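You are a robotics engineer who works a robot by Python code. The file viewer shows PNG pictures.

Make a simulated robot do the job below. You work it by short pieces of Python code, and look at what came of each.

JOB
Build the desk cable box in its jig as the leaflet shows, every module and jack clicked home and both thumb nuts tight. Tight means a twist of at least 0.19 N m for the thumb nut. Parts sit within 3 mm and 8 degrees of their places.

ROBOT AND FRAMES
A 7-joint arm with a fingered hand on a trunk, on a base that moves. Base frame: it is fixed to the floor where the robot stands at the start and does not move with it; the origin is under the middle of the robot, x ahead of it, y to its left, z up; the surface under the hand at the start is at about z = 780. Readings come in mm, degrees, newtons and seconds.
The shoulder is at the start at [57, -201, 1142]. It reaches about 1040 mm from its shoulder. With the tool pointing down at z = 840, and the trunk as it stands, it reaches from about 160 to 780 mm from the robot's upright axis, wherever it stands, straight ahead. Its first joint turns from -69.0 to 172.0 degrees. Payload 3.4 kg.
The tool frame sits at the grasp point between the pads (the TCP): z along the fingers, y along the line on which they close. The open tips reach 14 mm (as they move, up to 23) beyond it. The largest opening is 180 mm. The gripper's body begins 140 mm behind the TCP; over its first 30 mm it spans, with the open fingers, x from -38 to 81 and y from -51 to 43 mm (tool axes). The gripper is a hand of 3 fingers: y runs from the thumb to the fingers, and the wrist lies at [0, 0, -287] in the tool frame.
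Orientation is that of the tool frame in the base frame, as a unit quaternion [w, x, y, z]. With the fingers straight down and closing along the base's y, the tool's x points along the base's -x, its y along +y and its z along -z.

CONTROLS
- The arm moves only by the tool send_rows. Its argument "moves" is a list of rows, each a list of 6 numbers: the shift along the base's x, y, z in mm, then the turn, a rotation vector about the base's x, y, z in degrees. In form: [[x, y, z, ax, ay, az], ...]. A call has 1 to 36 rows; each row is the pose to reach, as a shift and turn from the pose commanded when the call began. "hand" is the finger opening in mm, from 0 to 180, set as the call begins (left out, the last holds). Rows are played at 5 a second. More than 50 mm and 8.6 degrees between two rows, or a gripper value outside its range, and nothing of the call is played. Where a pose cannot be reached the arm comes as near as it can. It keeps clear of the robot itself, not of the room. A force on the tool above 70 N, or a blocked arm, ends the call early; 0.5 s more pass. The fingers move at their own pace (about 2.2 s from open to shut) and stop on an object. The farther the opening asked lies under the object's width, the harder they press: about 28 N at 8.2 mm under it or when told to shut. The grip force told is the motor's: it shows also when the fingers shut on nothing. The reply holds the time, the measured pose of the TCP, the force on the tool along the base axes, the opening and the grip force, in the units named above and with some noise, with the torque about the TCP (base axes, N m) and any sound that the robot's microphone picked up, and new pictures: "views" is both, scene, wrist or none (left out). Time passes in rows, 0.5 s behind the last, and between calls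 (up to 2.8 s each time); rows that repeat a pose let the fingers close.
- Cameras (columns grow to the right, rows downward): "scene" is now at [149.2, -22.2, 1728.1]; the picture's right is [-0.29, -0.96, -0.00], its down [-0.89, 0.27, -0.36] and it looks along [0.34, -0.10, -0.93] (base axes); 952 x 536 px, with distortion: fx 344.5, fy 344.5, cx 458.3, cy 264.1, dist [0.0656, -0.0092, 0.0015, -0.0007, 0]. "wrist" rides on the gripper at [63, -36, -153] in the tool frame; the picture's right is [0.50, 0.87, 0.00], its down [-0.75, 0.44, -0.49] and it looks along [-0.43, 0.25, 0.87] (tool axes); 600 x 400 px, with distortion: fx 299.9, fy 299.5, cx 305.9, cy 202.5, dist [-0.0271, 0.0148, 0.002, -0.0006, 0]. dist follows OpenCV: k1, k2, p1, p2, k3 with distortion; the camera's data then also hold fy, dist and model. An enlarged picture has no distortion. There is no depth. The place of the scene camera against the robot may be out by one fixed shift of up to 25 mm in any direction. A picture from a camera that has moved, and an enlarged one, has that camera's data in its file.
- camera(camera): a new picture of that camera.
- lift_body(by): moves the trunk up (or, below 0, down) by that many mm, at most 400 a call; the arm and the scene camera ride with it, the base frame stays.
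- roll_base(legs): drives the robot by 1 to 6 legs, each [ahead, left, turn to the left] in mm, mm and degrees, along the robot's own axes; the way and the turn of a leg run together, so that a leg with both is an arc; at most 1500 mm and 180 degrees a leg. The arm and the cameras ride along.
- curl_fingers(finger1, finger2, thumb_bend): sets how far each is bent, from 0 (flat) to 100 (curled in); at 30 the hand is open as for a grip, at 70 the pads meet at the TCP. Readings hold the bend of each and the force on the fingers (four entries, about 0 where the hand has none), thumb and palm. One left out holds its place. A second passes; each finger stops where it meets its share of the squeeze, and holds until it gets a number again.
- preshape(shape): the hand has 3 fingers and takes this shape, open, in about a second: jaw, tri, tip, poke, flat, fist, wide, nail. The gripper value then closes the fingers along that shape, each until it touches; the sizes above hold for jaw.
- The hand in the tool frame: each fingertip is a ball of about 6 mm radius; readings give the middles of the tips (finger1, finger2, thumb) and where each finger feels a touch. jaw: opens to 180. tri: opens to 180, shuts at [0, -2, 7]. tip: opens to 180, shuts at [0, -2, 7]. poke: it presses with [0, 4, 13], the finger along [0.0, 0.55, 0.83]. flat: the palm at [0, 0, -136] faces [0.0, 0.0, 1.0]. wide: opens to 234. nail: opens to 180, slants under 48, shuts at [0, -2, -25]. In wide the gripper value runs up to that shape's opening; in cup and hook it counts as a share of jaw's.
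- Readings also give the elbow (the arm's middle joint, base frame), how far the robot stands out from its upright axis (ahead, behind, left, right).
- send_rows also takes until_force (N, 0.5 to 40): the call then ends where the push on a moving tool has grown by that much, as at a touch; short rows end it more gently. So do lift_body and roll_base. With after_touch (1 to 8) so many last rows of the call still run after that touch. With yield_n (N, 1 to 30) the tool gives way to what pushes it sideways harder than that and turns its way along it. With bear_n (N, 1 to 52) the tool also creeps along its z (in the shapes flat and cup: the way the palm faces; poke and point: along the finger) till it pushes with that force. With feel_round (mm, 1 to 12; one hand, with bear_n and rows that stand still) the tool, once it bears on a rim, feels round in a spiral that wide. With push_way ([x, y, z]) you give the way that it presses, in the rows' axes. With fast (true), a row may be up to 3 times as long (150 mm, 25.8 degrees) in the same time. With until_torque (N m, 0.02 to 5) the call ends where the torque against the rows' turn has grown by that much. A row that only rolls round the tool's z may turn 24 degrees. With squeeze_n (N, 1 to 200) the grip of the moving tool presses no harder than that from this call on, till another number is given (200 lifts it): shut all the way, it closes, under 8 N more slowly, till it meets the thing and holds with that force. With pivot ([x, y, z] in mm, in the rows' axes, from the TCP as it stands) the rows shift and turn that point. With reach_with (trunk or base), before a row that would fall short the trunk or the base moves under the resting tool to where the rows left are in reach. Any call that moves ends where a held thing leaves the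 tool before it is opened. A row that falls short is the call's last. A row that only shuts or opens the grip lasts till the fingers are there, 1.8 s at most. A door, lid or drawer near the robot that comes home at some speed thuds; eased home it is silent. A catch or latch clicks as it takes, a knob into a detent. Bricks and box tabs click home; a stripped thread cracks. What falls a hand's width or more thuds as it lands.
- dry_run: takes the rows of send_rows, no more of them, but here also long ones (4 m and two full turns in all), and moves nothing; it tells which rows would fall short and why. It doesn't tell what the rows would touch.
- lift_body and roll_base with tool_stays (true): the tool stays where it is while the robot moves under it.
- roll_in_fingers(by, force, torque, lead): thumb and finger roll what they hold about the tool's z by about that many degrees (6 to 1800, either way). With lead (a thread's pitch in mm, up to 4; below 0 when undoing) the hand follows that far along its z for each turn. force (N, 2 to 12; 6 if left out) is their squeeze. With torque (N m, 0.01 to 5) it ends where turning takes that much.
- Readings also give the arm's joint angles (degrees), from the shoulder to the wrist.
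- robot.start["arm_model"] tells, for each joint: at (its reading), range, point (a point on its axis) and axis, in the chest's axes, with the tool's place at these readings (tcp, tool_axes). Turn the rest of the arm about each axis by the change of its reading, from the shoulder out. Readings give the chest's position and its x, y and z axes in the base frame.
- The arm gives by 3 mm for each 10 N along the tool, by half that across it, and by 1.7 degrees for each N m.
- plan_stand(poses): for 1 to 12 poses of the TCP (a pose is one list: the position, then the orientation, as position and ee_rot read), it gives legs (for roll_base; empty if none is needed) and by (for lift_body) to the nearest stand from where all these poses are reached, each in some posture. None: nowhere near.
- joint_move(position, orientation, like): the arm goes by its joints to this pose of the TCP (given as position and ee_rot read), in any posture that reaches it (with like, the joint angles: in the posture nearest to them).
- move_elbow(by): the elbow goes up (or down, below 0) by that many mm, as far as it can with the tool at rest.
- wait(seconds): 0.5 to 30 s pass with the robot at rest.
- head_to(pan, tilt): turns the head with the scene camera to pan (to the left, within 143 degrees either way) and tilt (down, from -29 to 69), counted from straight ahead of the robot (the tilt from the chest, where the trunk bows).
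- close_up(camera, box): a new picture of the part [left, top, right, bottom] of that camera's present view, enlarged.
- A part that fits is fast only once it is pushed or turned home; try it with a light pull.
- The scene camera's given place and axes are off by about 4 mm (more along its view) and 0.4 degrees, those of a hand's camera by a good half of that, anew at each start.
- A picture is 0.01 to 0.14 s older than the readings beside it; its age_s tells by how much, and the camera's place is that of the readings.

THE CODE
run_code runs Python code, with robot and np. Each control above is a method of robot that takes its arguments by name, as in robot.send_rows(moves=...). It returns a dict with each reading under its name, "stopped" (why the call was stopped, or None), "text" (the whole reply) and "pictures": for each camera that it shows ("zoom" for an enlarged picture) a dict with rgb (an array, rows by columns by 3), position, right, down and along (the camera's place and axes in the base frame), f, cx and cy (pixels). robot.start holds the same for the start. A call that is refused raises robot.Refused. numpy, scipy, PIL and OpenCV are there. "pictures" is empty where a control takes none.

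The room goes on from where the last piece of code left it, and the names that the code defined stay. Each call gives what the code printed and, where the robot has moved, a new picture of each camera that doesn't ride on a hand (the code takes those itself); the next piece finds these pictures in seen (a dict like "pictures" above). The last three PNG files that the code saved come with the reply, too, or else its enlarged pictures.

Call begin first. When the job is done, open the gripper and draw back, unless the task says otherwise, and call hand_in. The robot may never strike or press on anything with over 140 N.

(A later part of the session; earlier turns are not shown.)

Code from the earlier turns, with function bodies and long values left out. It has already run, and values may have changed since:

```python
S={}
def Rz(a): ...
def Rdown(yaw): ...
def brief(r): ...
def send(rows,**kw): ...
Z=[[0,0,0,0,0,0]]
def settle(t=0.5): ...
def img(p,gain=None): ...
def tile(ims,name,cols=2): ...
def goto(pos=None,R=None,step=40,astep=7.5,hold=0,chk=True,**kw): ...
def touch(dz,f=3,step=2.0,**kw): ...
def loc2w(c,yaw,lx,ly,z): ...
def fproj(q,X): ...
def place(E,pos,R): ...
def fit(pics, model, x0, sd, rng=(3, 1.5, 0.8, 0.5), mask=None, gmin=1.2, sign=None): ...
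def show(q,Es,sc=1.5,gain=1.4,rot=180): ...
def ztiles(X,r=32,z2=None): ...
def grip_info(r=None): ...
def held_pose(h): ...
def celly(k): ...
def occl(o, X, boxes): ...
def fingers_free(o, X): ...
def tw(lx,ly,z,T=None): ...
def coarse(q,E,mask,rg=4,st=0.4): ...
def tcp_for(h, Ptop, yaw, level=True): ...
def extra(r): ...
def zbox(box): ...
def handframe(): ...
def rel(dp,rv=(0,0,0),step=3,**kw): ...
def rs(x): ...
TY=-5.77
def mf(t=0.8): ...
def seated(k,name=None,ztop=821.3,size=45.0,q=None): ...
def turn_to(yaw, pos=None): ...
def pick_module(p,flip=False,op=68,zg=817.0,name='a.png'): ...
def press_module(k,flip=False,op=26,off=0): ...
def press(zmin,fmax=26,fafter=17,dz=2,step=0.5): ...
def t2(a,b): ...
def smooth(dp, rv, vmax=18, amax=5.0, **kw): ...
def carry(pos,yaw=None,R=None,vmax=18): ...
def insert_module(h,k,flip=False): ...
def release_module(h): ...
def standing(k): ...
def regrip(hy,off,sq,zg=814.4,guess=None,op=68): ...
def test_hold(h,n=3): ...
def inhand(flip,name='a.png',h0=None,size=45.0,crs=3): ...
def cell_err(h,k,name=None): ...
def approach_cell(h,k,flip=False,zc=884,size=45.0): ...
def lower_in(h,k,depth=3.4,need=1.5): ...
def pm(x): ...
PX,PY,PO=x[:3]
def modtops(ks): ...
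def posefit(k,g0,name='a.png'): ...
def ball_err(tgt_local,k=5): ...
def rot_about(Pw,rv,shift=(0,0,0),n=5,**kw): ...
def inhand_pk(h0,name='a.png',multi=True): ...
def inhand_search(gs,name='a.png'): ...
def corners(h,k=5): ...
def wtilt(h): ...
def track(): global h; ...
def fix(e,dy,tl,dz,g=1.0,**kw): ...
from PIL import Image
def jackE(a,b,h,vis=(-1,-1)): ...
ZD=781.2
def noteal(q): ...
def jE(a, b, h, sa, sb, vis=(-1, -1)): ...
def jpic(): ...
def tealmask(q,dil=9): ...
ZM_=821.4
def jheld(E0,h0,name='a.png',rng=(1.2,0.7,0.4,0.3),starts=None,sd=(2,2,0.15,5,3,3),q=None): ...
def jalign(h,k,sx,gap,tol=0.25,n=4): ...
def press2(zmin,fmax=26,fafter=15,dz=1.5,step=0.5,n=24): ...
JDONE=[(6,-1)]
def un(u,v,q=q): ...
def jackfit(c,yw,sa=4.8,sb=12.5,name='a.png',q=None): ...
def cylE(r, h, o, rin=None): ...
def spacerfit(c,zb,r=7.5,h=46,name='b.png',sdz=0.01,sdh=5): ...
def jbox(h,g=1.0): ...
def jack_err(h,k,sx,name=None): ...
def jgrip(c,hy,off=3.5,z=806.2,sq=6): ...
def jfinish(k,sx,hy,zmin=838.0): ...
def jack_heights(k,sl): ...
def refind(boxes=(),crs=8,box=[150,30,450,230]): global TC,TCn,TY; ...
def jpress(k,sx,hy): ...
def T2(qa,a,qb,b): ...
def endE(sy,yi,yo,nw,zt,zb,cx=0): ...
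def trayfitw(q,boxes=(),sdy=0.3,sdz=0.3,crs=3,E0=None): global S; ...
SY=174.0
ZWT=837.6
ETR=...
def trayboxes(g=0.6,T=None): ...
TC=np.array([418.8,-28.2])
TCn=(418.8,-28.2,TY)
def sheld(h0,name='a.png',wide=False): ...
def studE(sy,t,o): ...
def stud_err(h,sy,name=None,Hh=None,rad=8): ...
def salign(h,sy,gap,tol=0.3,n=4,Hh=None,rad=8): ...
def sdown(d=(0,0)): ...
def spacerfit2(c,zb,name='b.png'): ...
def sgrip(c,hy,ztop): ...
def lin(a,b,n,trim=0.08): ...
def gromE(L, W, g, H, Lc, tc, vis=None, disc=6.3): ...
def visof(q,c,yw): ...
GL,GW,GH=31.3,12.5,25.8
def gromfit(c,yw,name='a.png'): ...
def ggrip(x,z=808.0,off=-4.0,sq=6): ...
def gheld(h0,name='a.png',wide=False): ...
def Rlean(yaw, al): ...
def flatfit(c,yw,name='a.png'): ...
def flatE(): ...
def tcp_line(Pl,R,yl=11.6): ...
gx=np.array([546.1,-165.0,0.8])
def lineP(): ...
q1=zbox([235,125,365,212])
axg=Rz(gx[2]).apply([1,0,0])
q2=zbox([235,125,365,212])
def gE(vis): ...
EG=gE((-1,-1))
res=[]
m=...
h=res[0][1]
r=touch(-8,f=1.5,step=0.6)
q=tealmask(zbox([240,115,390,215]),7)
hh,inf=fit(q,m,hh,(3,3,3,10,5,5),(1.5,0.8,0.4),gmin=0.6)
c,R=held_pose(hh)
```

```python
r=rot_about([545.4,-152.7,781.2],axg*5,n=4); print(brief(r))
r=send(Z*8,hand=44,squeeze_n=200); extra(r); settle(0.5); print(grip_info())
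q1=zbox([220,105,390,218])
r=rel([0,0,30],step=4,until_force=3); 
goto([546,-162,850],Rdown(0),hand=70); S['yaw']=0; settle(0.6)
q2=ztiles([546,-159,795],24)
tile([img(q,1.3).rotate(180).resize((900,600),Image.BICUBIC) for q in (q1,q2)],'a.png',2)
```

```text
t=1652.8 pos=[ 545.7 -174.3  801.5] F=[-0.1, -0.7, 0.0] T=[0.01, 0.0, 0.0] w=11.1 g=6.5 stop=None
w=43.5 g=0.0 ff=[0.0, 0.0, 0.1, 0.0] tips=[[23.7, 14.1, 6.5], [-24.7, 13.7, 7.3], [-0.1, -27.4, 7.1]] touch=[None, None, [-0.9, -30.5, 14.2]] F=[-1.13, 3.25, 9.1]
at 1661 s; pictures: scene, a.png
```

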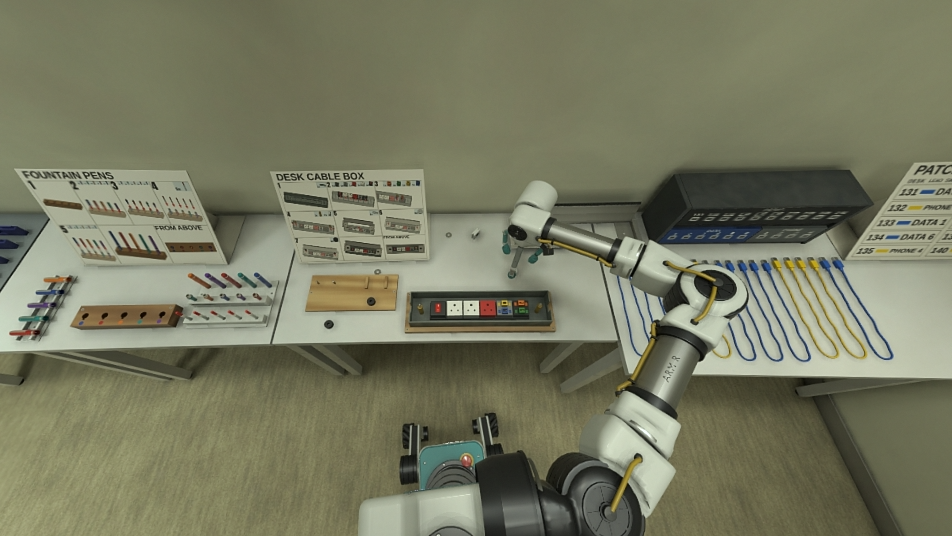

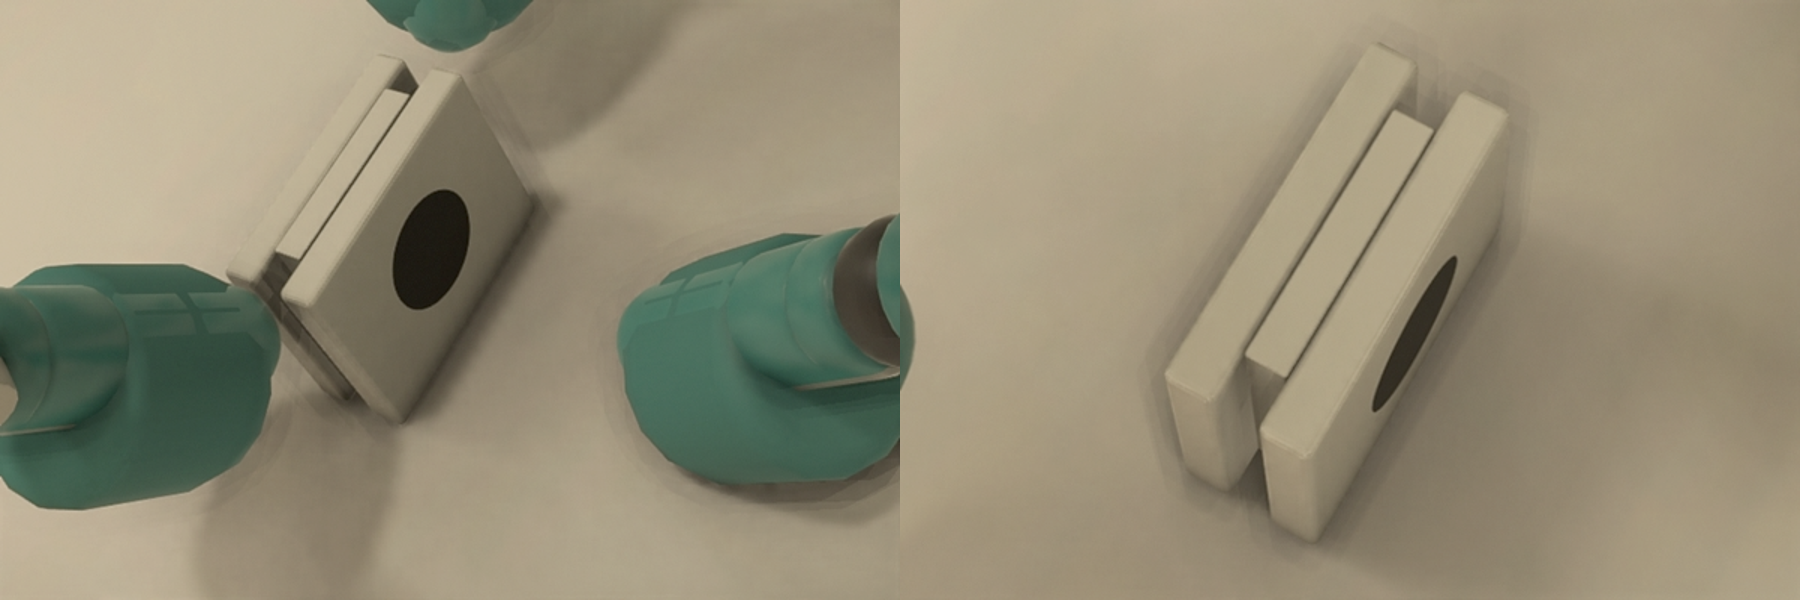

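```python
x=gromfit((546.,-159.),0.8,None)
EG=place(gE((-1,1)),[0,0,0],Rz(90))
def ggrip2(x,hy,z=806.0,off=7.0,sq=6):
    P=loc2w(x[:2],hy,0,-off,850); r=send(Z*3,hand=36); turn_to(hy,P)
    r=goto([P[0],P[1],824],Rdown(hy),step=8,until_force=2.5)
    if r['stopped']: raise RuntimeError('touch')
    x=gromfit(x[:2],x[2],None); P=loc2w(x[:2],hy,0,-off,z); e=P-S['bp']; rel([e[0],e[1],0]); 
    r=rel([0,0,e[2]],step=3,until_force=2.5)
    if r['stopped']: raise RuntimeError('touch')
    for i in range(3):
        x=gromfit(x[:2],x[2],None); P=loc2w(x[:2],hy,0,-off,z); e=P-S['bp']; print('e',e)
        if np.linalg.norm(e[:2])<0.6 and abs(e[2])<0.9: break
        rel(e*0.9,until_force=3)
    r=send(Z*14,hand=0,squeeze_n=sq); extra(r); settle(0.5); print(grip_info()); return ZD+GH-S['p'][2]
hy=x[2]+90; hz=ggrip2(x,hy)
smooth([0,0,4],[0,0,0],2); print(grip_info())
GBOX=[235,135,365,222]
h=gheld([0,8.5,hz+0.3,0,0,0],'a.png',True)
for i in range(2):
    smooth([15,-25,0],[0,0,12],12); smooth([-15,25,0],[0,0,-12],12); print(grip_info()); h=gheld(h,'b.png',True)
```

```text
[ 545.32 -158.96    0.23] {'n': 168, 'inl': 166, 'med': 0.085}
[ 544.69 -158.39    0.44] {'n': 173, 'inl': 171, 'med': 0.075}
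[ 543.93 -159.22    0.18] {'n': 174, 'inl': 174, 'med': 0.085}
e [ 0.42  0.57 -1.02]
[ 545.59 -159.9     0.07] {'n': 178, 'inl': 177, 'med': 0.071}
e [0.25 0.18 0.2 ]
w=13.5 g=6.0 ff=[4.7, 4.6, 0.0, 0.0] tips=[[11.9, 6.1, 6.8], [-9.8, 3.7, 7.4], [-0.3, -8.3, 6.2]] touch=[[7.4, 5.8, 7.6], [-5.9, 3.8, 7.2], [0.0, -7.8, 6.5]] F=[0.05, 0.0, 0.11]
w=13.5 g=6.3 ff=[4.5, 4.5, 0.0, 0.0] tips=[[11.9, 6.1, 6.8], [-9.8, 3.7, 7.4], [-0.3, -8.3, 6.2]] touch=[[6.9, 5.8, 6.4], [-6.3, 4.1, 7.5], [0.4, -7.7, 6.1]] F=[-0.1, -0.7, -0.1]
held [-0.47  8.69  1.8  -3.9   0.52 -5.07] {'n': 105, 'inl': 105, 'med': 0.022}
w=13.8 g=6.2 ff=[5.0, 5.2, 0.0, 0.0] tips=[[11.9, 6.1, 6.8], [-9.8, 3.7, 7.4], [-0.3, -8.3, 6.2]] touch=[[7.1, 5.9, 7.0], [-4.4, 3.2, 7.2], [0.2, -8.6, 6.5]] F=[0.9, 0.8, -1.1]
held [-0.84  8.78  1.8  -3.35  0.72 -4.86] {'n': 121, 'inl': 114, 'med': 0.039}
w=14.0 g=6.3 ff=[5.4, 5.3, 0.0, 0.0] tips=[[10.9, 5.7, 5.9], [-10.5, 2.6, 7.4], [0.4, -7.8, 5.7]] touch=[[7.5, 5.7, 6.0], [-6.3, 3.2, 6.0], [0.1, -3.2, 7.0]] F=[-1.0, 0.5, 0.7]
held [-0.01  8.49  1.8  -2.96 -0.28 -5.83] {'n': 102, 'inl': 102, 'med': 0.028}
at 1686 s; pictures: scene, a.png, b.png
```

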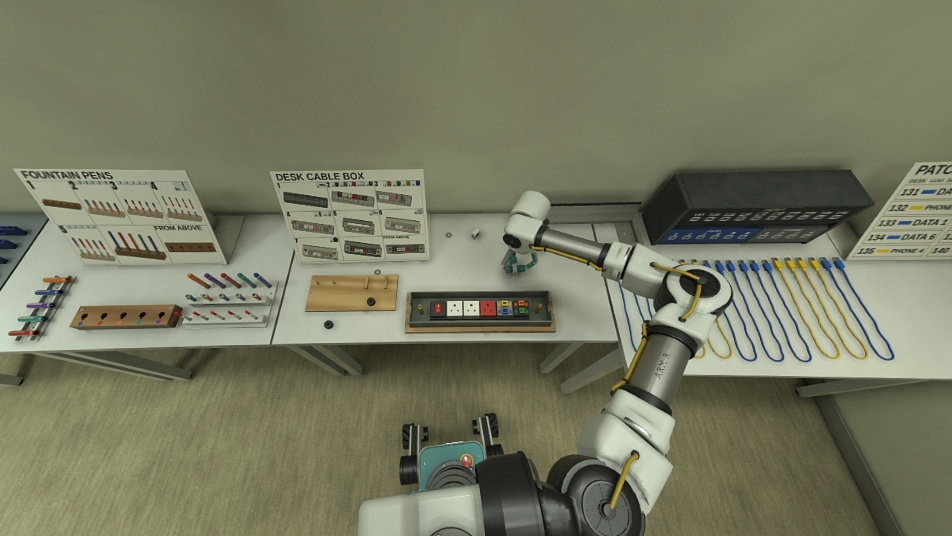

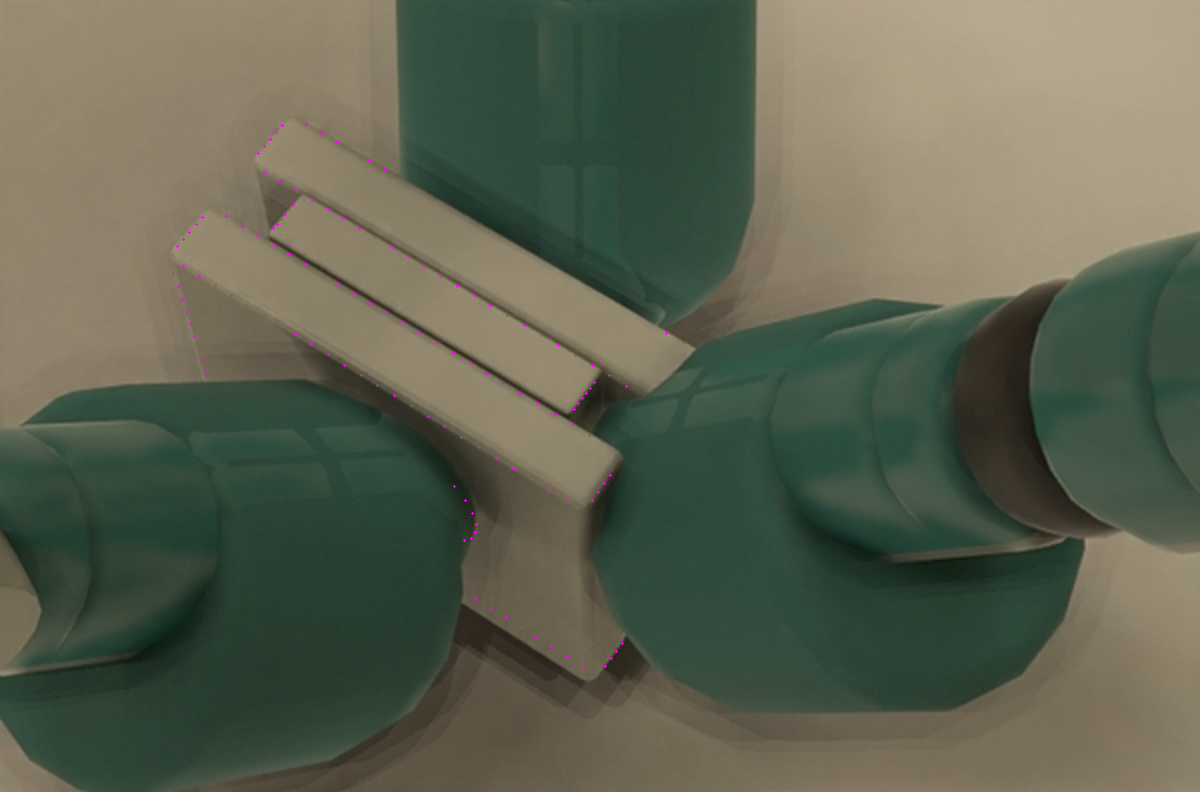

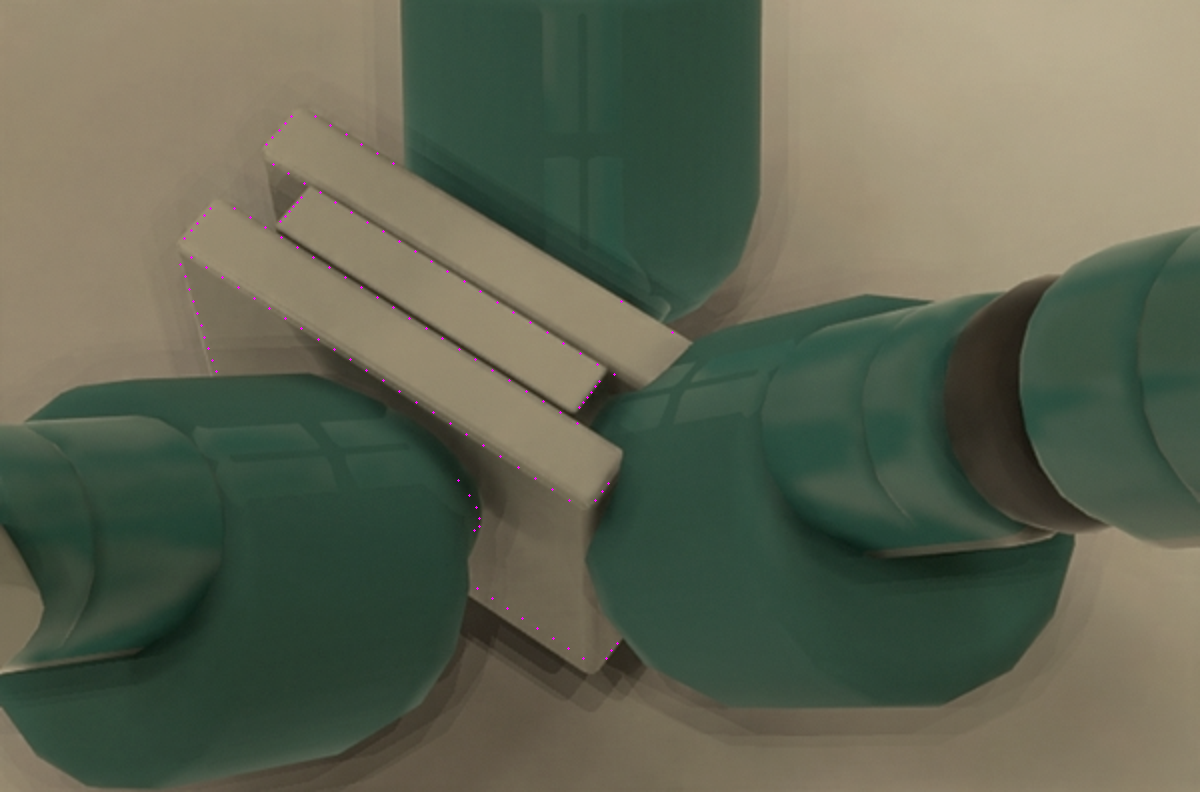

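```python
def gheld(h0,name='a.png',wide=False):
    settle(0.6); q=tealmask(zbox(GBOX),7); best=None; h0=np.array(h0,float)
    H=lambda x: np.array([x[0],x[1],h0[2],x[2],x[3],x[4]]); m=lambda x: place(EG2,*held_pose(H(x)))
    top=EG2[np.abs(EG2[:,2])<0.01]
    d=coarse(q,place(top,*held_pose(h0)),lambda q,X:np.ones(len(X),bool),3 if wide else 1.2,0.3); h0[:2]+=handframe()[1].inv().apply([d[0],d[1],0])[:2]
    g=(-3,0,3) if wide else (-1,0,1); g2=(-4,-2,0,2,4) if wide else (-1.5,0,1.5)
    for s_ in [np.array([0,0,a,b,0]) for a in g for b in g2]:
        x,info=fit(q,m,h0[[0,1,3,4,5]]+s_,(2,2,5,5,4),(0.9,0.55,0.35),gmin=0.6)
        sc=info['inl']*(1-info['med']*2)
        if best is None or sc>best[2]: best=(x,info,sc)
    x,info,_=best; h=H(x); E=m(x); print('held',h,info)
    if name:
        uv=fproj(q,E[:,:3]).astype(int); H_,W_=q['_teal'].shape; ok=q['_teal'][uv[:,1].clip(0,H_-1),uv[:,0].clip(0,W_-1)]==0
        show(q,[E[ok]],2,1.2).save(name)
    return h
E_=EG[:-30]; EG2=np.concatenate([E_,E_[np.abs(E_[:,2]+GH)<0.01]+[0,0.4,0,0,0,0]*(np.abs(E_[np.abs(E_[:,2]+GH)<0.01][:,4:5])>0.5)])
h=gheld(h,'a.png',True)
zl=S['p'][2]+2; hyT=TY+90-h[5]
carry([505,-285,zl],hyT,vmax=12); print(grip_info())
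Pn=tw(0,-203.5,0,TCn); P,R=tcp_for(h,tw(0,-262,ZD+GH+6,TCn),TY+90,level=False)
carry([P[0],P[1],zl],vmax=12); print(grip_info()); h=gheld(h,'b.png')
```

```text
held [-0.01  8.66  1.8  -3.73  2.4  -5.51] {'n': 114, 'inl': 109, 'med': 0.05}
w=12.7 g=6.3 ff=[5.7, 5.7, 0.0, 0.0] tips=[[10.9, 5.7, 5.9], [-10.4, 3.7, 7.3], [0.4, -7.8, 5.7]] touch=[[6.9, 5.3, 6.8], [-5.2, 4.1, 6.7], [0.5, -4.0, 6.6]] F=[-1.2, -0.4, -0.4]
w=12.5 g=5.8 ff=[5.5, 5.6, 0.1, 0.0] tips=[[12.1, 8.1, 7.1], [-9.3, 4.9, 6.5], [-0.3, -9.4, 5.0]] touch=[[6.7, 7.7, 6.9], [-5.2, 5.3, 7.1], [0.5, -7.0, 6.2]] F=[0.3, 0.3, -0.4]
held [-0.98  9.47  1.8  -3.06  0.35 -4.1 ] {'n': 121, 'inl': 121, 'med': 0.03}
at 1694 s; pictures: scene, a.png, b.png
```

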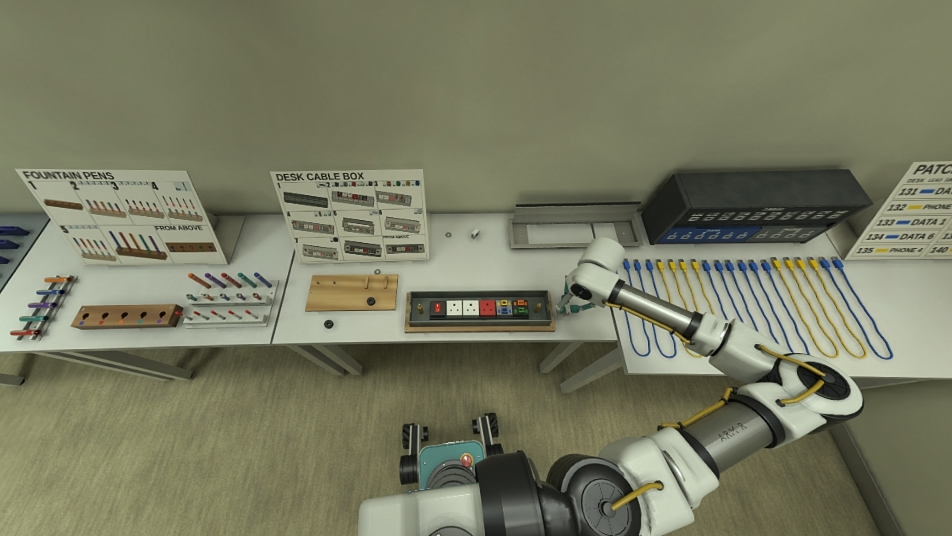

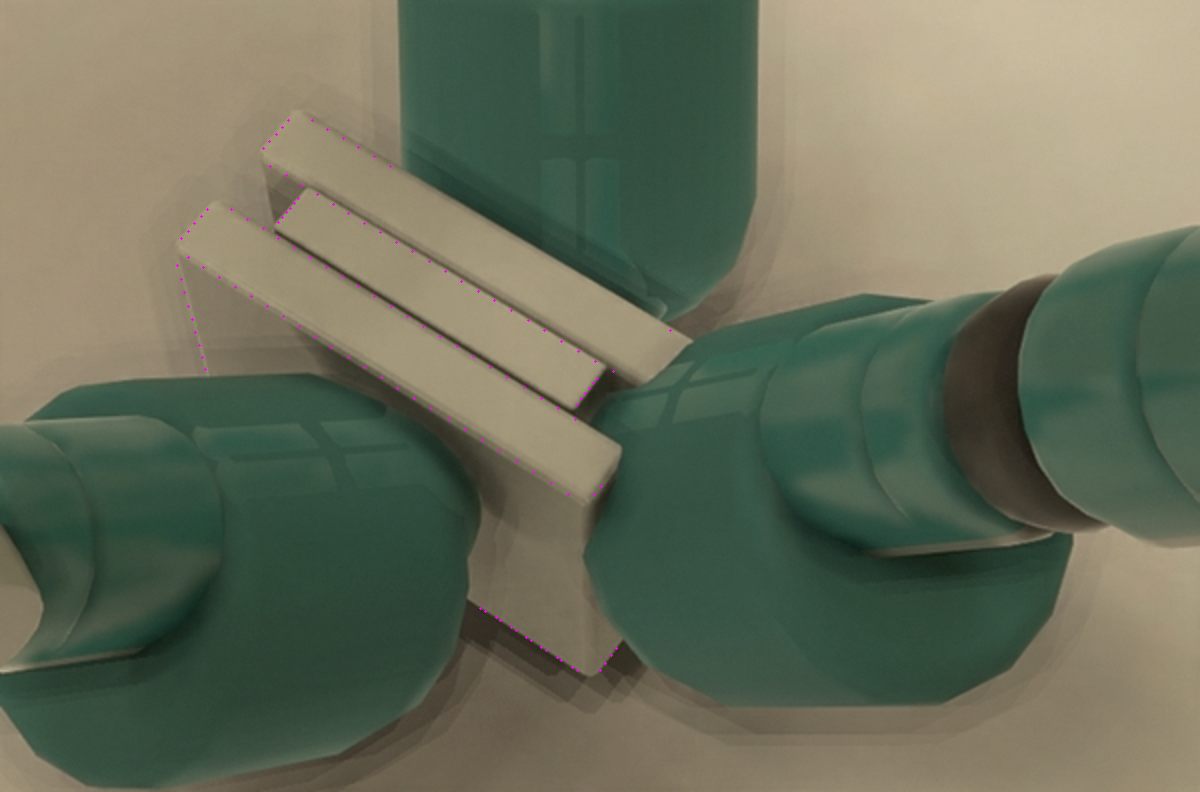

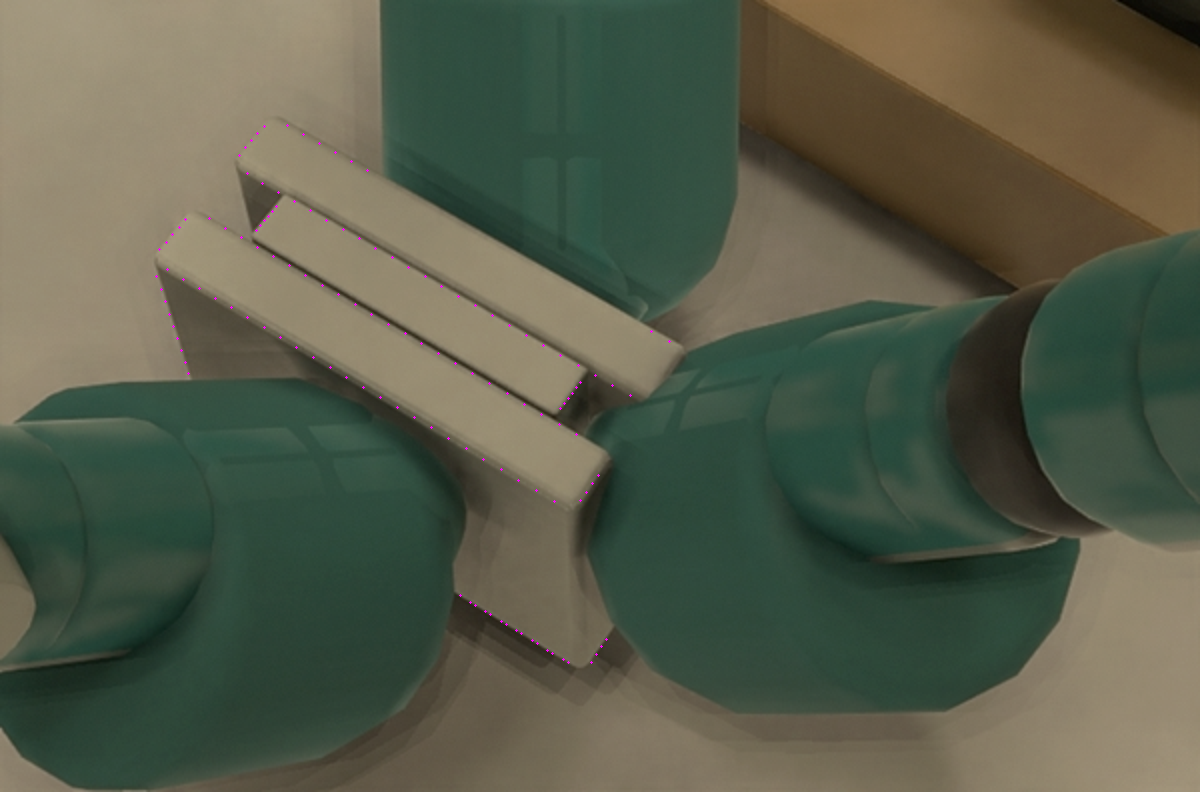

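```python
def gbox(h,g=2):
    c,R=held_pose(h); return (c+R.apply([0,0,-GH/2]),R,(GW/2+g,GL/2+g,GH/2+g))
def notch_err(h,sy,name=None,crs=2.4):
    q=zbox([160,50,450,243])
    t,info,Et=trayfitw(q,[gbox(h)]+[(tw(0,s_*SY,813),Rz(TY),(8,8,25)) for s_ in(-1,1)],sdy=0.2,sdz=0.3,crs=crs)
    c,R=held_pose(h); bot=c+R.apply([0,0,-GH]); tgt=tw(0,sy*203.5,0,t)
    ex=R.apply([1,0,0]); ya=np.degrees(np.arctan2(ex[1],ex[0])); dy=(t[2]-ya+45)%90-45
    tl=np.degrees(np.cross(R.apply([0,0,1]),[0,0,1])); gap=bot[2]-ZWT-t[3]
    print('err',(tgt-bot)[:2],'dyaw %.2f'%dy,'tilt',tl[:2],'gap %.1f'%gap,'tray',t,info['inl'],info['n'])
    if name: show(q,[Et,place(EG,c,R)],2,1.6).save(name)
    return (tgt-bot)[:2],dy,tl,gap
def galign(h,sy,gap,tol=0.3,n=4):
    for i in range(n):
        h=gheld(h,None); e,dy,tl,z=notch_err(h,sy)
        if np.linalg.norm(e)<tol and abs(dy)<0.7 and abs(z-gap)<0.9: return h,e
        c,R=held_pose(h); piv=c+R.apply([0,0,-GH])-S['bp']
        r=rel([e[0]*0.9,e[1]*0.9,gap-z if abs(z-gap)>0.8 else 0],[tl[0]*(abs(tl[0])>1),tl[1]*(abs(tl[1])>1),dy if abs(dy)>0.5 else 0],pivot=list(map(float,piv)),until_force=2.5)
        if r['stopped']: print(r['stopped']); break
    h=gheld(h,None); e,dy,tl,z=notch_err(h,sy); return h,e
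P,R=tcp_for(h,tw(0,-203.5,ZWT+GH+9,TCn),TY+90)
carry([S['p'][0],S['p'][1],P[2]],vmax=8); carry(P,None,R,vmax=8); print(grip_info())
h=gheld(h,'b.png'); notch_err(h,-1,'a.png',crs=5);
```

```text
w=13.2 g=5.9 ff=[4.7, 4.7, 0.0, 0.0] tips=[[10.9, 6.7, 6.2], [-10.3, 4.1, 7.1], [0.2, -8.2, 5.7]] touch=[[7.5, 6.6, 5.6], [-6.4, 4.5, 7.9], [-0.3, -7.5, 5.5]] F=[0.0, -0.1, -1.2]
held [-0.19  9.54  1.8  -4.05  2.48 -5.96] {'n': 126, 'inl': 126, 'med': 0.034}
err [-1.76  0.4 ] dyaw 1.73 tilt [2.06 0.94] gap 10.3 tray [418.97 -27.74  -6.13  -1.93] 121 163
at 1702 s; pictures: scene, b.png, a.png
```

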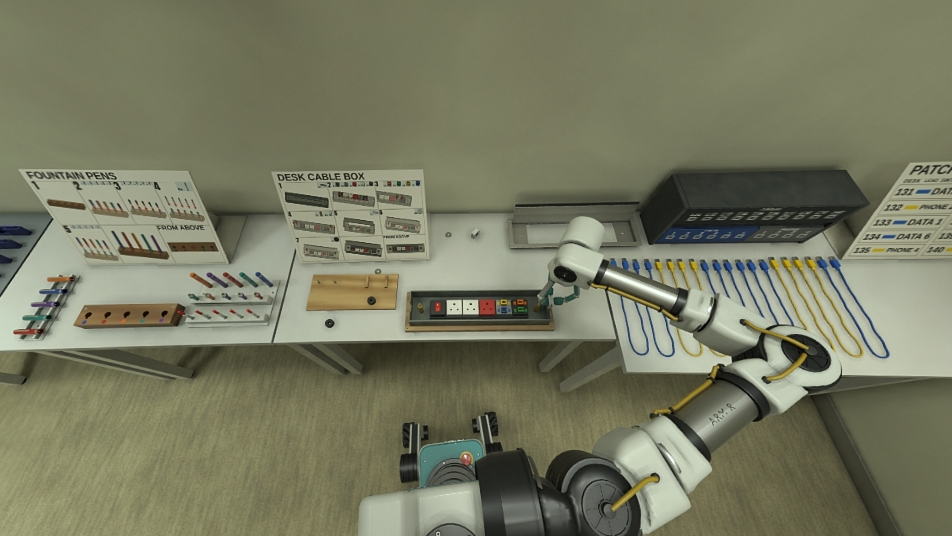

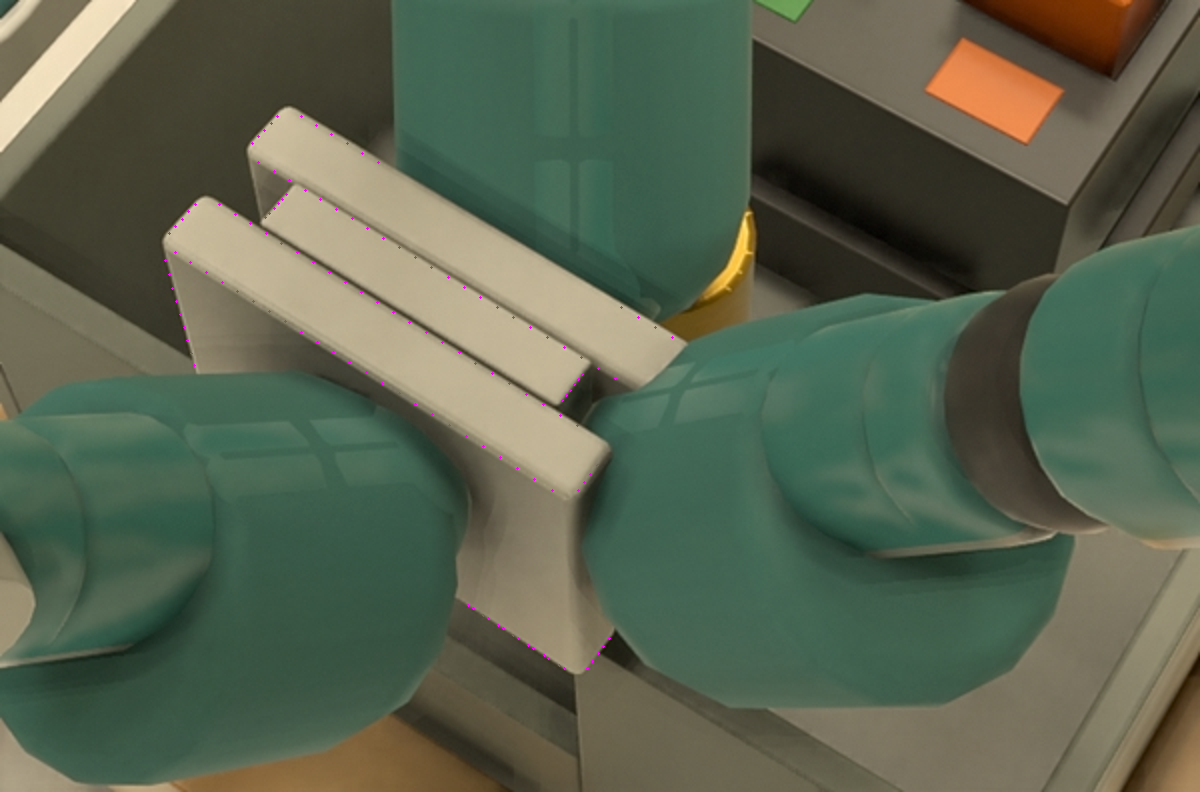

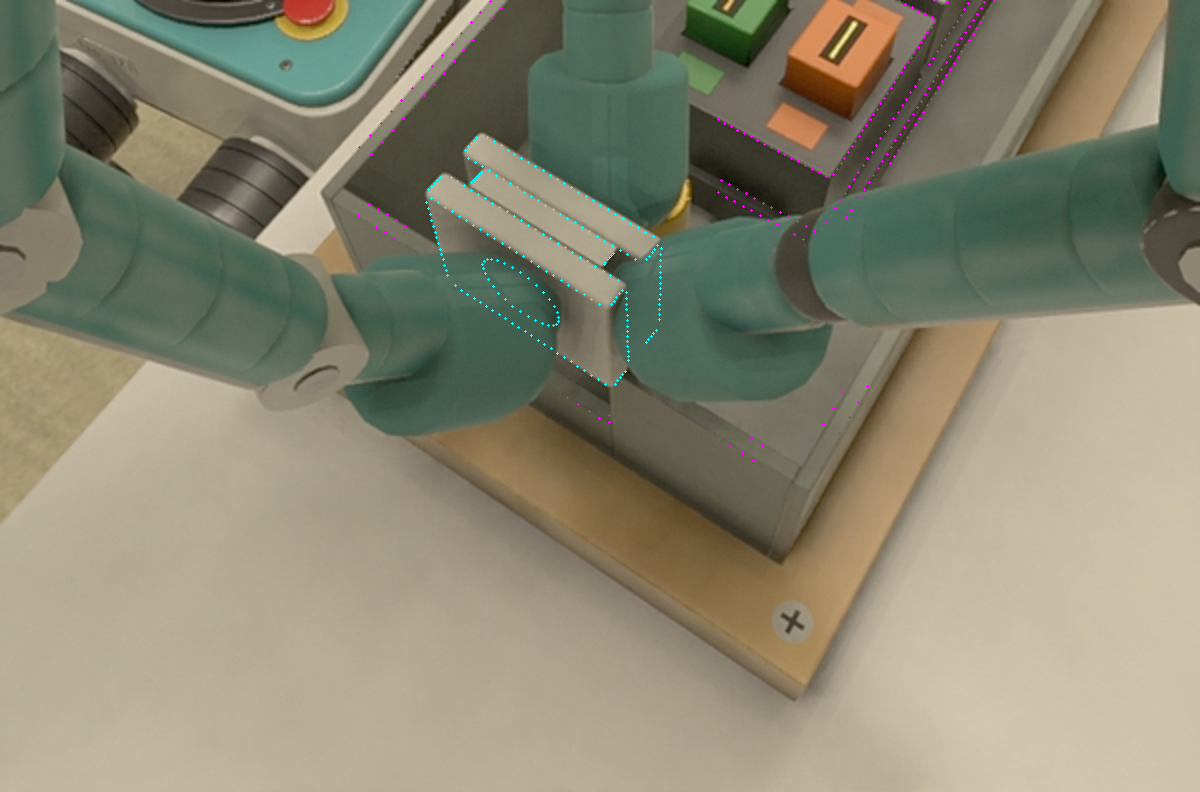

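```python
def notch_err(h,sy,name=None,crs=2.0):
    q=tealmask(zbox([190,70,420,223]),7); o=q['position']
    bx=[gbox(h,0.8)]+[(tw(0,s_*SY,813),Rz(TY),(8,8,25)) for s_ in(-1,1)]+[(tw(s_*PO,celly(k_),ZM_),Rz(TY),(9,10,11)) for k_,s_ in JDONE]
    t0=np.array([TC[0],TC[1],TY,-0.5]); piv=np.array([0,sy*203.5,0,0,0,0])
    E1=endE(sy,202.1,204.9,24.2,ZWT,811.5); E1=np.concatenate([E1]+[lin([s_*12.1,sy*204.9,794],[s_*12.1,sy*204.9,811],12) for s_ in(-1,1)]+[lin([s_*40,sy*y,ZWT],[s_*45,sy*y,ZWT],5) for s_ in(-1,1) for y in(202.1,204.9)])
    n0=tw(0,sy*203.5,0,t0); m=lambda x,E: place(E-piv,[x[0],x[1],x[3]],Rz(x[2])); x0=np.array([n0[0],n0[1],TY,-0.5])
    X=m(x0,E1)[:,:3]; E1=E1[occl(o,X,trayboxes()+bx)]
    X=m(x0,ETR)[:,:3]; E2=ETR[occl(o,X,trayboxes()+bx)&fingers_free(o,X)]; Ev=np.concatenate([E1,E2])
    H_,W_=q['_teal'].shape
    tm=lambda q,X:q['_teal'][np.clip(fproj(q,X)[:,1].astype(int),0,H_-1),np.clip(fproj(q,X)[:,0].astype(int),0,W_-1)]==0
    x0[:2]+=coarse(q,m(x0,Ev),tm,crs,0.25)
    x,info=fit(q,lambda x:m(x,Ev),x0,[2,2,0.3,1.0],(0.8,0.55,0.35),gmin=0.7)
    c,R=held_pose(h); bot=c+R.apply([0,0,-GH]); tgt=np.array([x[0],x[1],0])
    ex=R.apply([1,0,0]); ya=np.degrees(np.arctan2(ex[1],ex[0])); dy=(x[2]-ya+45)%90-45
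    tl=np.degrees(np.cross(R.apply([0,0,1]),[0,0,1])); gap=bot[2]-ZWT-x[3]
    print('err',(tgt-bot)[:2],'dyaw %.2f'%dy,'tilt',tl[:2],'gap %.1f'%gap,'notch',x,info['inl'],info['n'])
    if name: E=m(x,Ev); show(q,[E[tm(q,E[:,:3])],place(EG,c,R)],2,1.6).save(name)
    return (tgt-bot)[:2],dy,tl,gap
h,e=galign(h,-1,2.5); h=gheld(h,'b.png'); e,dy,tl,z=notch_err(h,-1,'a.png'); print(S['p'])
```

```text
held [-0.19  9.54  1.8  -4.02  2.45 -6.01] {'n': 117, 'inl': 117, 'med': 0.035}
err [-0.9  0. ] dyaw 2.09 tilt [2.03 0.91] gap 8.8 notch [ 398.21 -230.48   -5.81   -0.39] 139 223
held [-0.57  9.43  1.8  -3.43  1.27 -5.82] {'n': 122, 'inl': 122, 'med': 0.049}
err [-0.05  0.92] dyaw -0.20 tilt [-1.16  0.56] gap 4.6 notch [ 397.5  -229.38   -5.8    -1.23] 166 216
held [-0.47  9.5   1.8  -3.77  2.09 -6.02] {'n': 116, 'inl': 116, 'med': 0.036}
err [0.43 0.14] dyaw 0.05 tilt [1.02 0.63] gap 2.0 notch [ 397.17 -230.52   -5.85   -1.6 ] 136 200
held [-0.38  9.53  1.8  -3.24  2.11 -6.53] {'n': 117, 'inl': 117, 'med': 0.052}
err [-0.21  0.32] dyaw 0.57 tilt [-0.09  0.13] gap 1.6 notch [ 397.78 -230.55   -5.81   -2.39] 145 210
held [-0.06  9.61  1.8  -3.55  3.24 -6.8 ] {'n': 122, 'inl': 120, 'med': 0.051}
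err [-0.43 -0.18] dyaw 0.31 tilt [1.08 0.29] gap 2.6 notch [ 397.41 -229.29   -5.87   -1.46] 157 210
held [ 0.06  9.61  1.8  -3.51  3.46 -6.83] {'n': 124, 'inl': 124, 'med': 0.054}
err [-0.41 -0.22] dyaw 0.34 tilt [1.3  0.24] gap 2.7 notch [ 397.41 -229.2    -5.86   -1.52] 161 217
[ 407.5 -228.   862.2]
at 1709 s; pictures: scene, b.png, a.png
```

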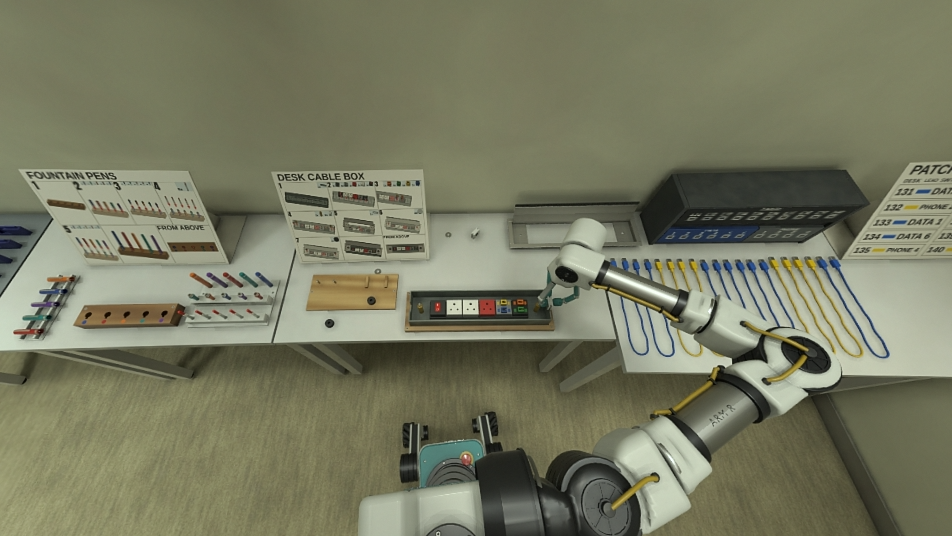

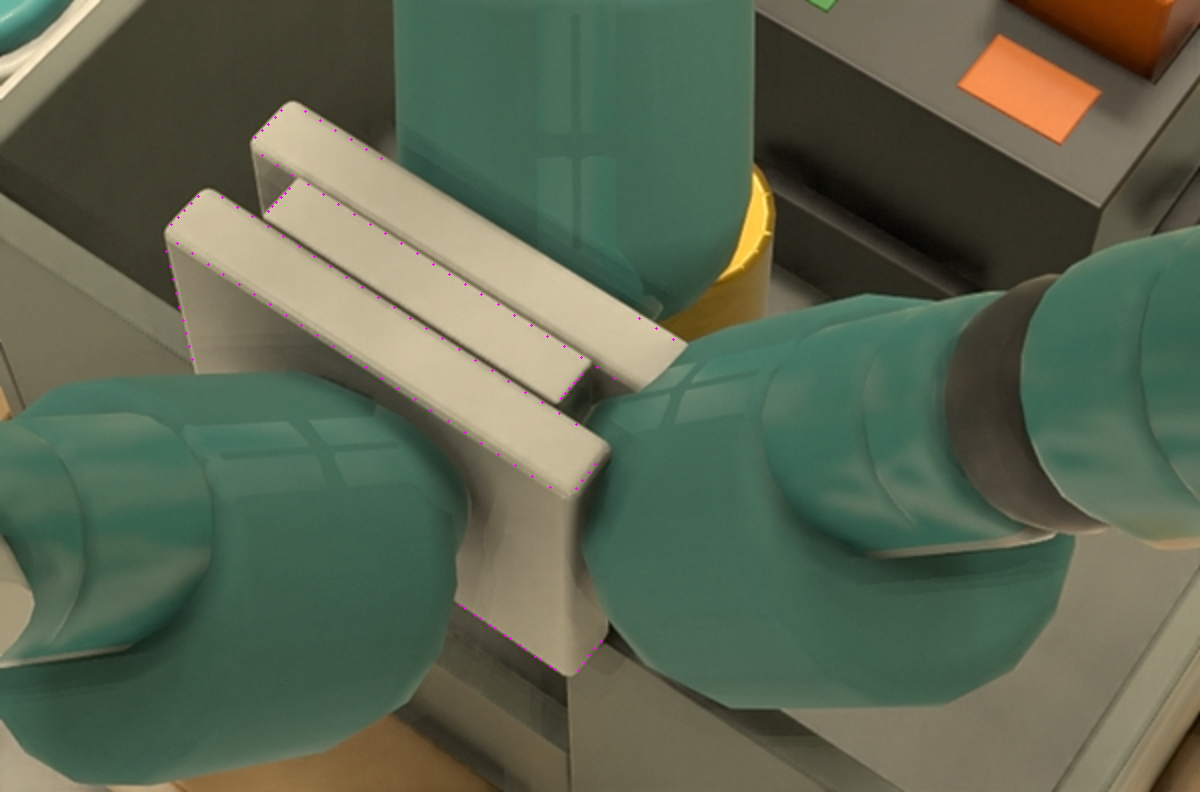

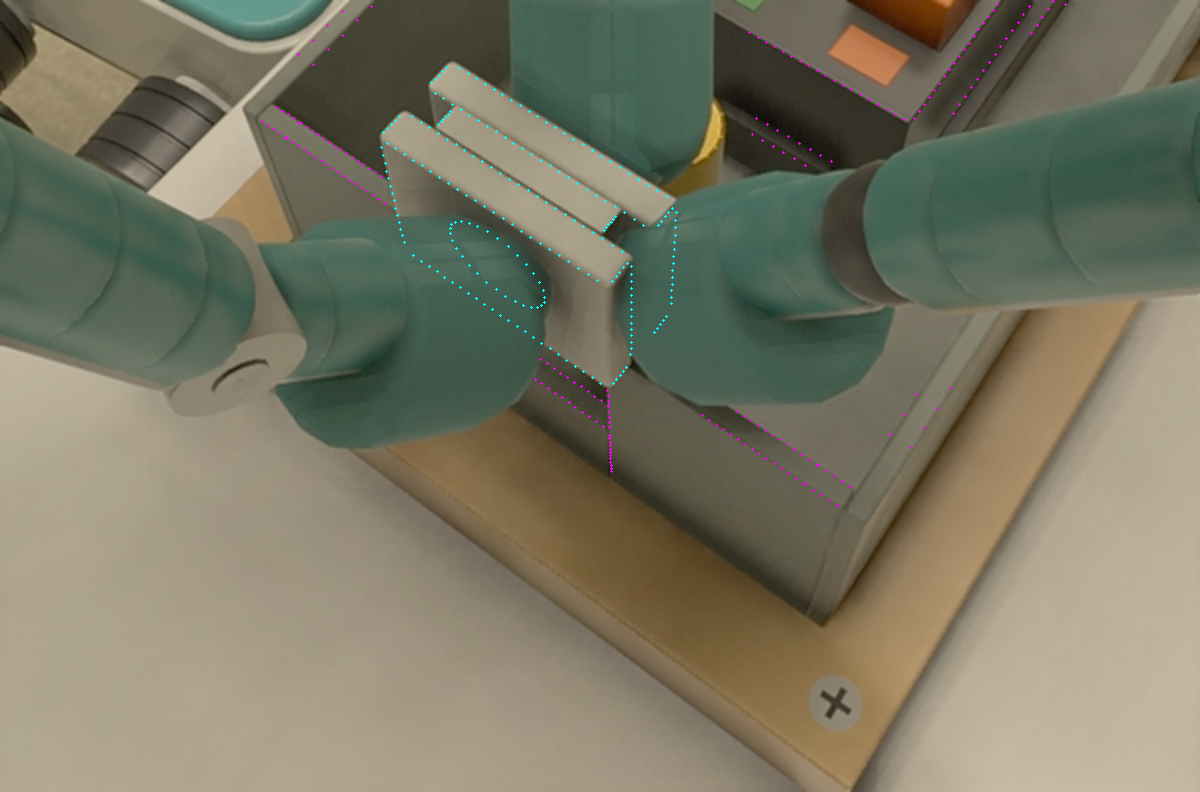

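```python
d=np.array([-0.3,-0.3])
rows=[[d[0],d[1],0,0,0,0]]*2+[[d[0],d[1],-0.6*i,0,0,0] for i in range(1,17)]
z0=S['p'][2]; r=send(rows,until_force=2.2); extra(r); print(z0,brief(r))
f,_=mf(); print(f,grip_info())
h=gheld(h,'b.png'); e,dy,tl,z=notch_err(h,-1,None)
```

```text
! stopped in row 14: the force on the tool changed by as much as was asked; the commanded pose now lies on the row's line, as far along as the tool got
862.2 t=1712.2 pos=[ 408.3 -229.2  858.5] F=[1.1, -0.5, 1.2] T=[0.0, 0.03, 0.04] w=13.3 g=6.1 stop=stopped in row 14: the force on the tool changed by as much as was asked; the commanded pose now lies on the row's line, as far along as the tool got
[ 0.6  -0.58  1.19] w=13.3 g=6.0 ff=[5.3, 4.4, 0.0, 0.0] tips=[[11.1, 6.7, 6.4], [-10.3, 4.1, 7.1], [-0.3, -8.8, 5.8]] touch=[[6.4, 6.5, 7.3], [-5.3, 3.7, 7.4], [0.0, -7.1, 5.5]] F=[0.6, -0.58, 1.19]
held [ 0.46  9.01  1.8   0.07  1.14 -6.67] {'n': 110, 'inl': 108, 'med': 0.028}
err [ 0.34 -0.8 ] dyaw 0.15 tilt [-1.2  -3.19] gap -0.7 notch [ 398.15 -229.33   -5.83   -1.81] 151 220
at 1714 s; pictures: scene, b.png
```

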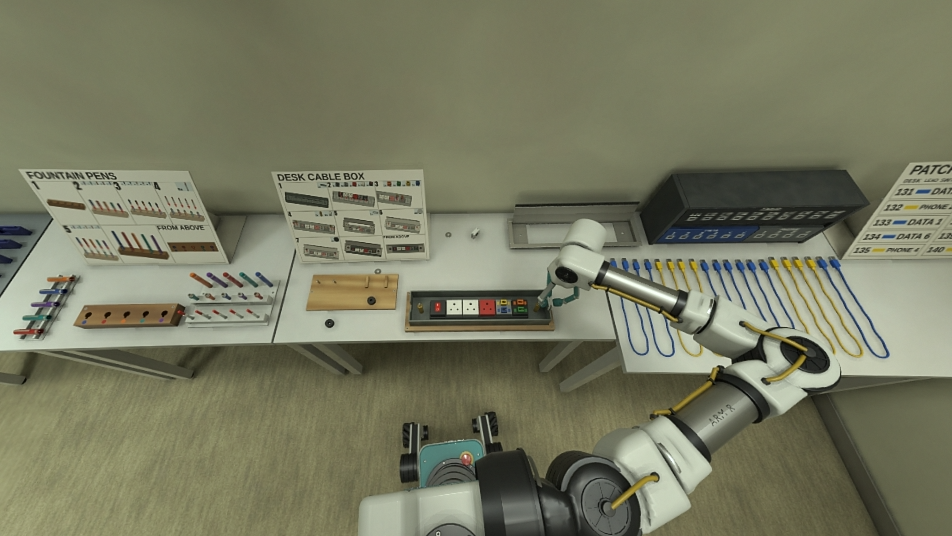

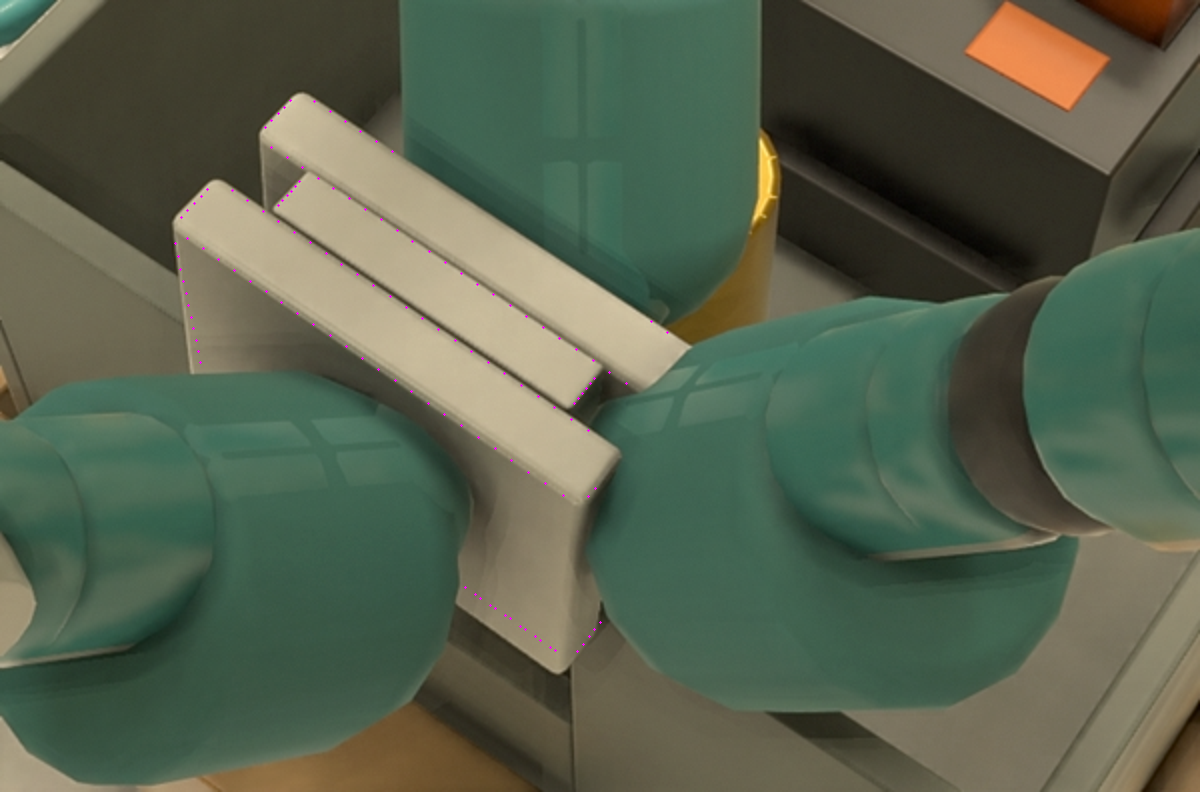

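```python
h=gheld(h,None,True); e,dy,tl,z=notch_err(h,-1,None)
rel([0,0,1.8],step=0.6); h=gheld(h,None,True); e,dy,tl,z=notch_err(h,-1,None)
c,R=held_pose(h); piv=c+R.apply([0,0,-GH])-S['bp']
r=rel([e[0]+0.6,0,0],[0,tl[1]*(abs(tl[1])>1),0],step=0.6,pivot=list(map(float,piv)),until_force=2.5)
h=gheld(h,'b.png',True); e,dy,tl,z=notch_err(h,-1,None); print(mf(),S['p'])
```

```text
held [-0.08  8.99  1.8  -0.86  3.21 -6.69] {'n': 131, 'inl': 122, 'med': 0.085}
err [-0.01  0.67] dyaw 0.13 tilt [ 0.85 -2.36] gap -0.9 notch [ 398.18 -229.31   -5.78   -1.71] 146 201
held [ 0.03  9.3   1.8  -2.79  3.64 -6.52] {'n': 127, 'inl': 127, 'med': 0.041}
err [-0.02  0.88] dyaw 0.01 tilt [ 1.4  -0.46] gap 0.4 notch [ 397.27 -229.6    -5.75   -2.07] 137 192
held [-0.04  9.37  1.8  -2.9   3.5  -6.68] {'n': 123, 'inl': 123, 'med': 0.033}
err [-0.05  0.82] dyaw 0.17 tilt [ 1.28 -0.35] gap 0.4 notch [ 397.3  -229.58   -5.76   -2.04] 143 194
(array([ 0.31, -0.37, -0.33]), array([0.  , 0.01, 0.03])) [ 406.9 -229.4  859.9]
at 1717 s; pictures: scene, b.png
```

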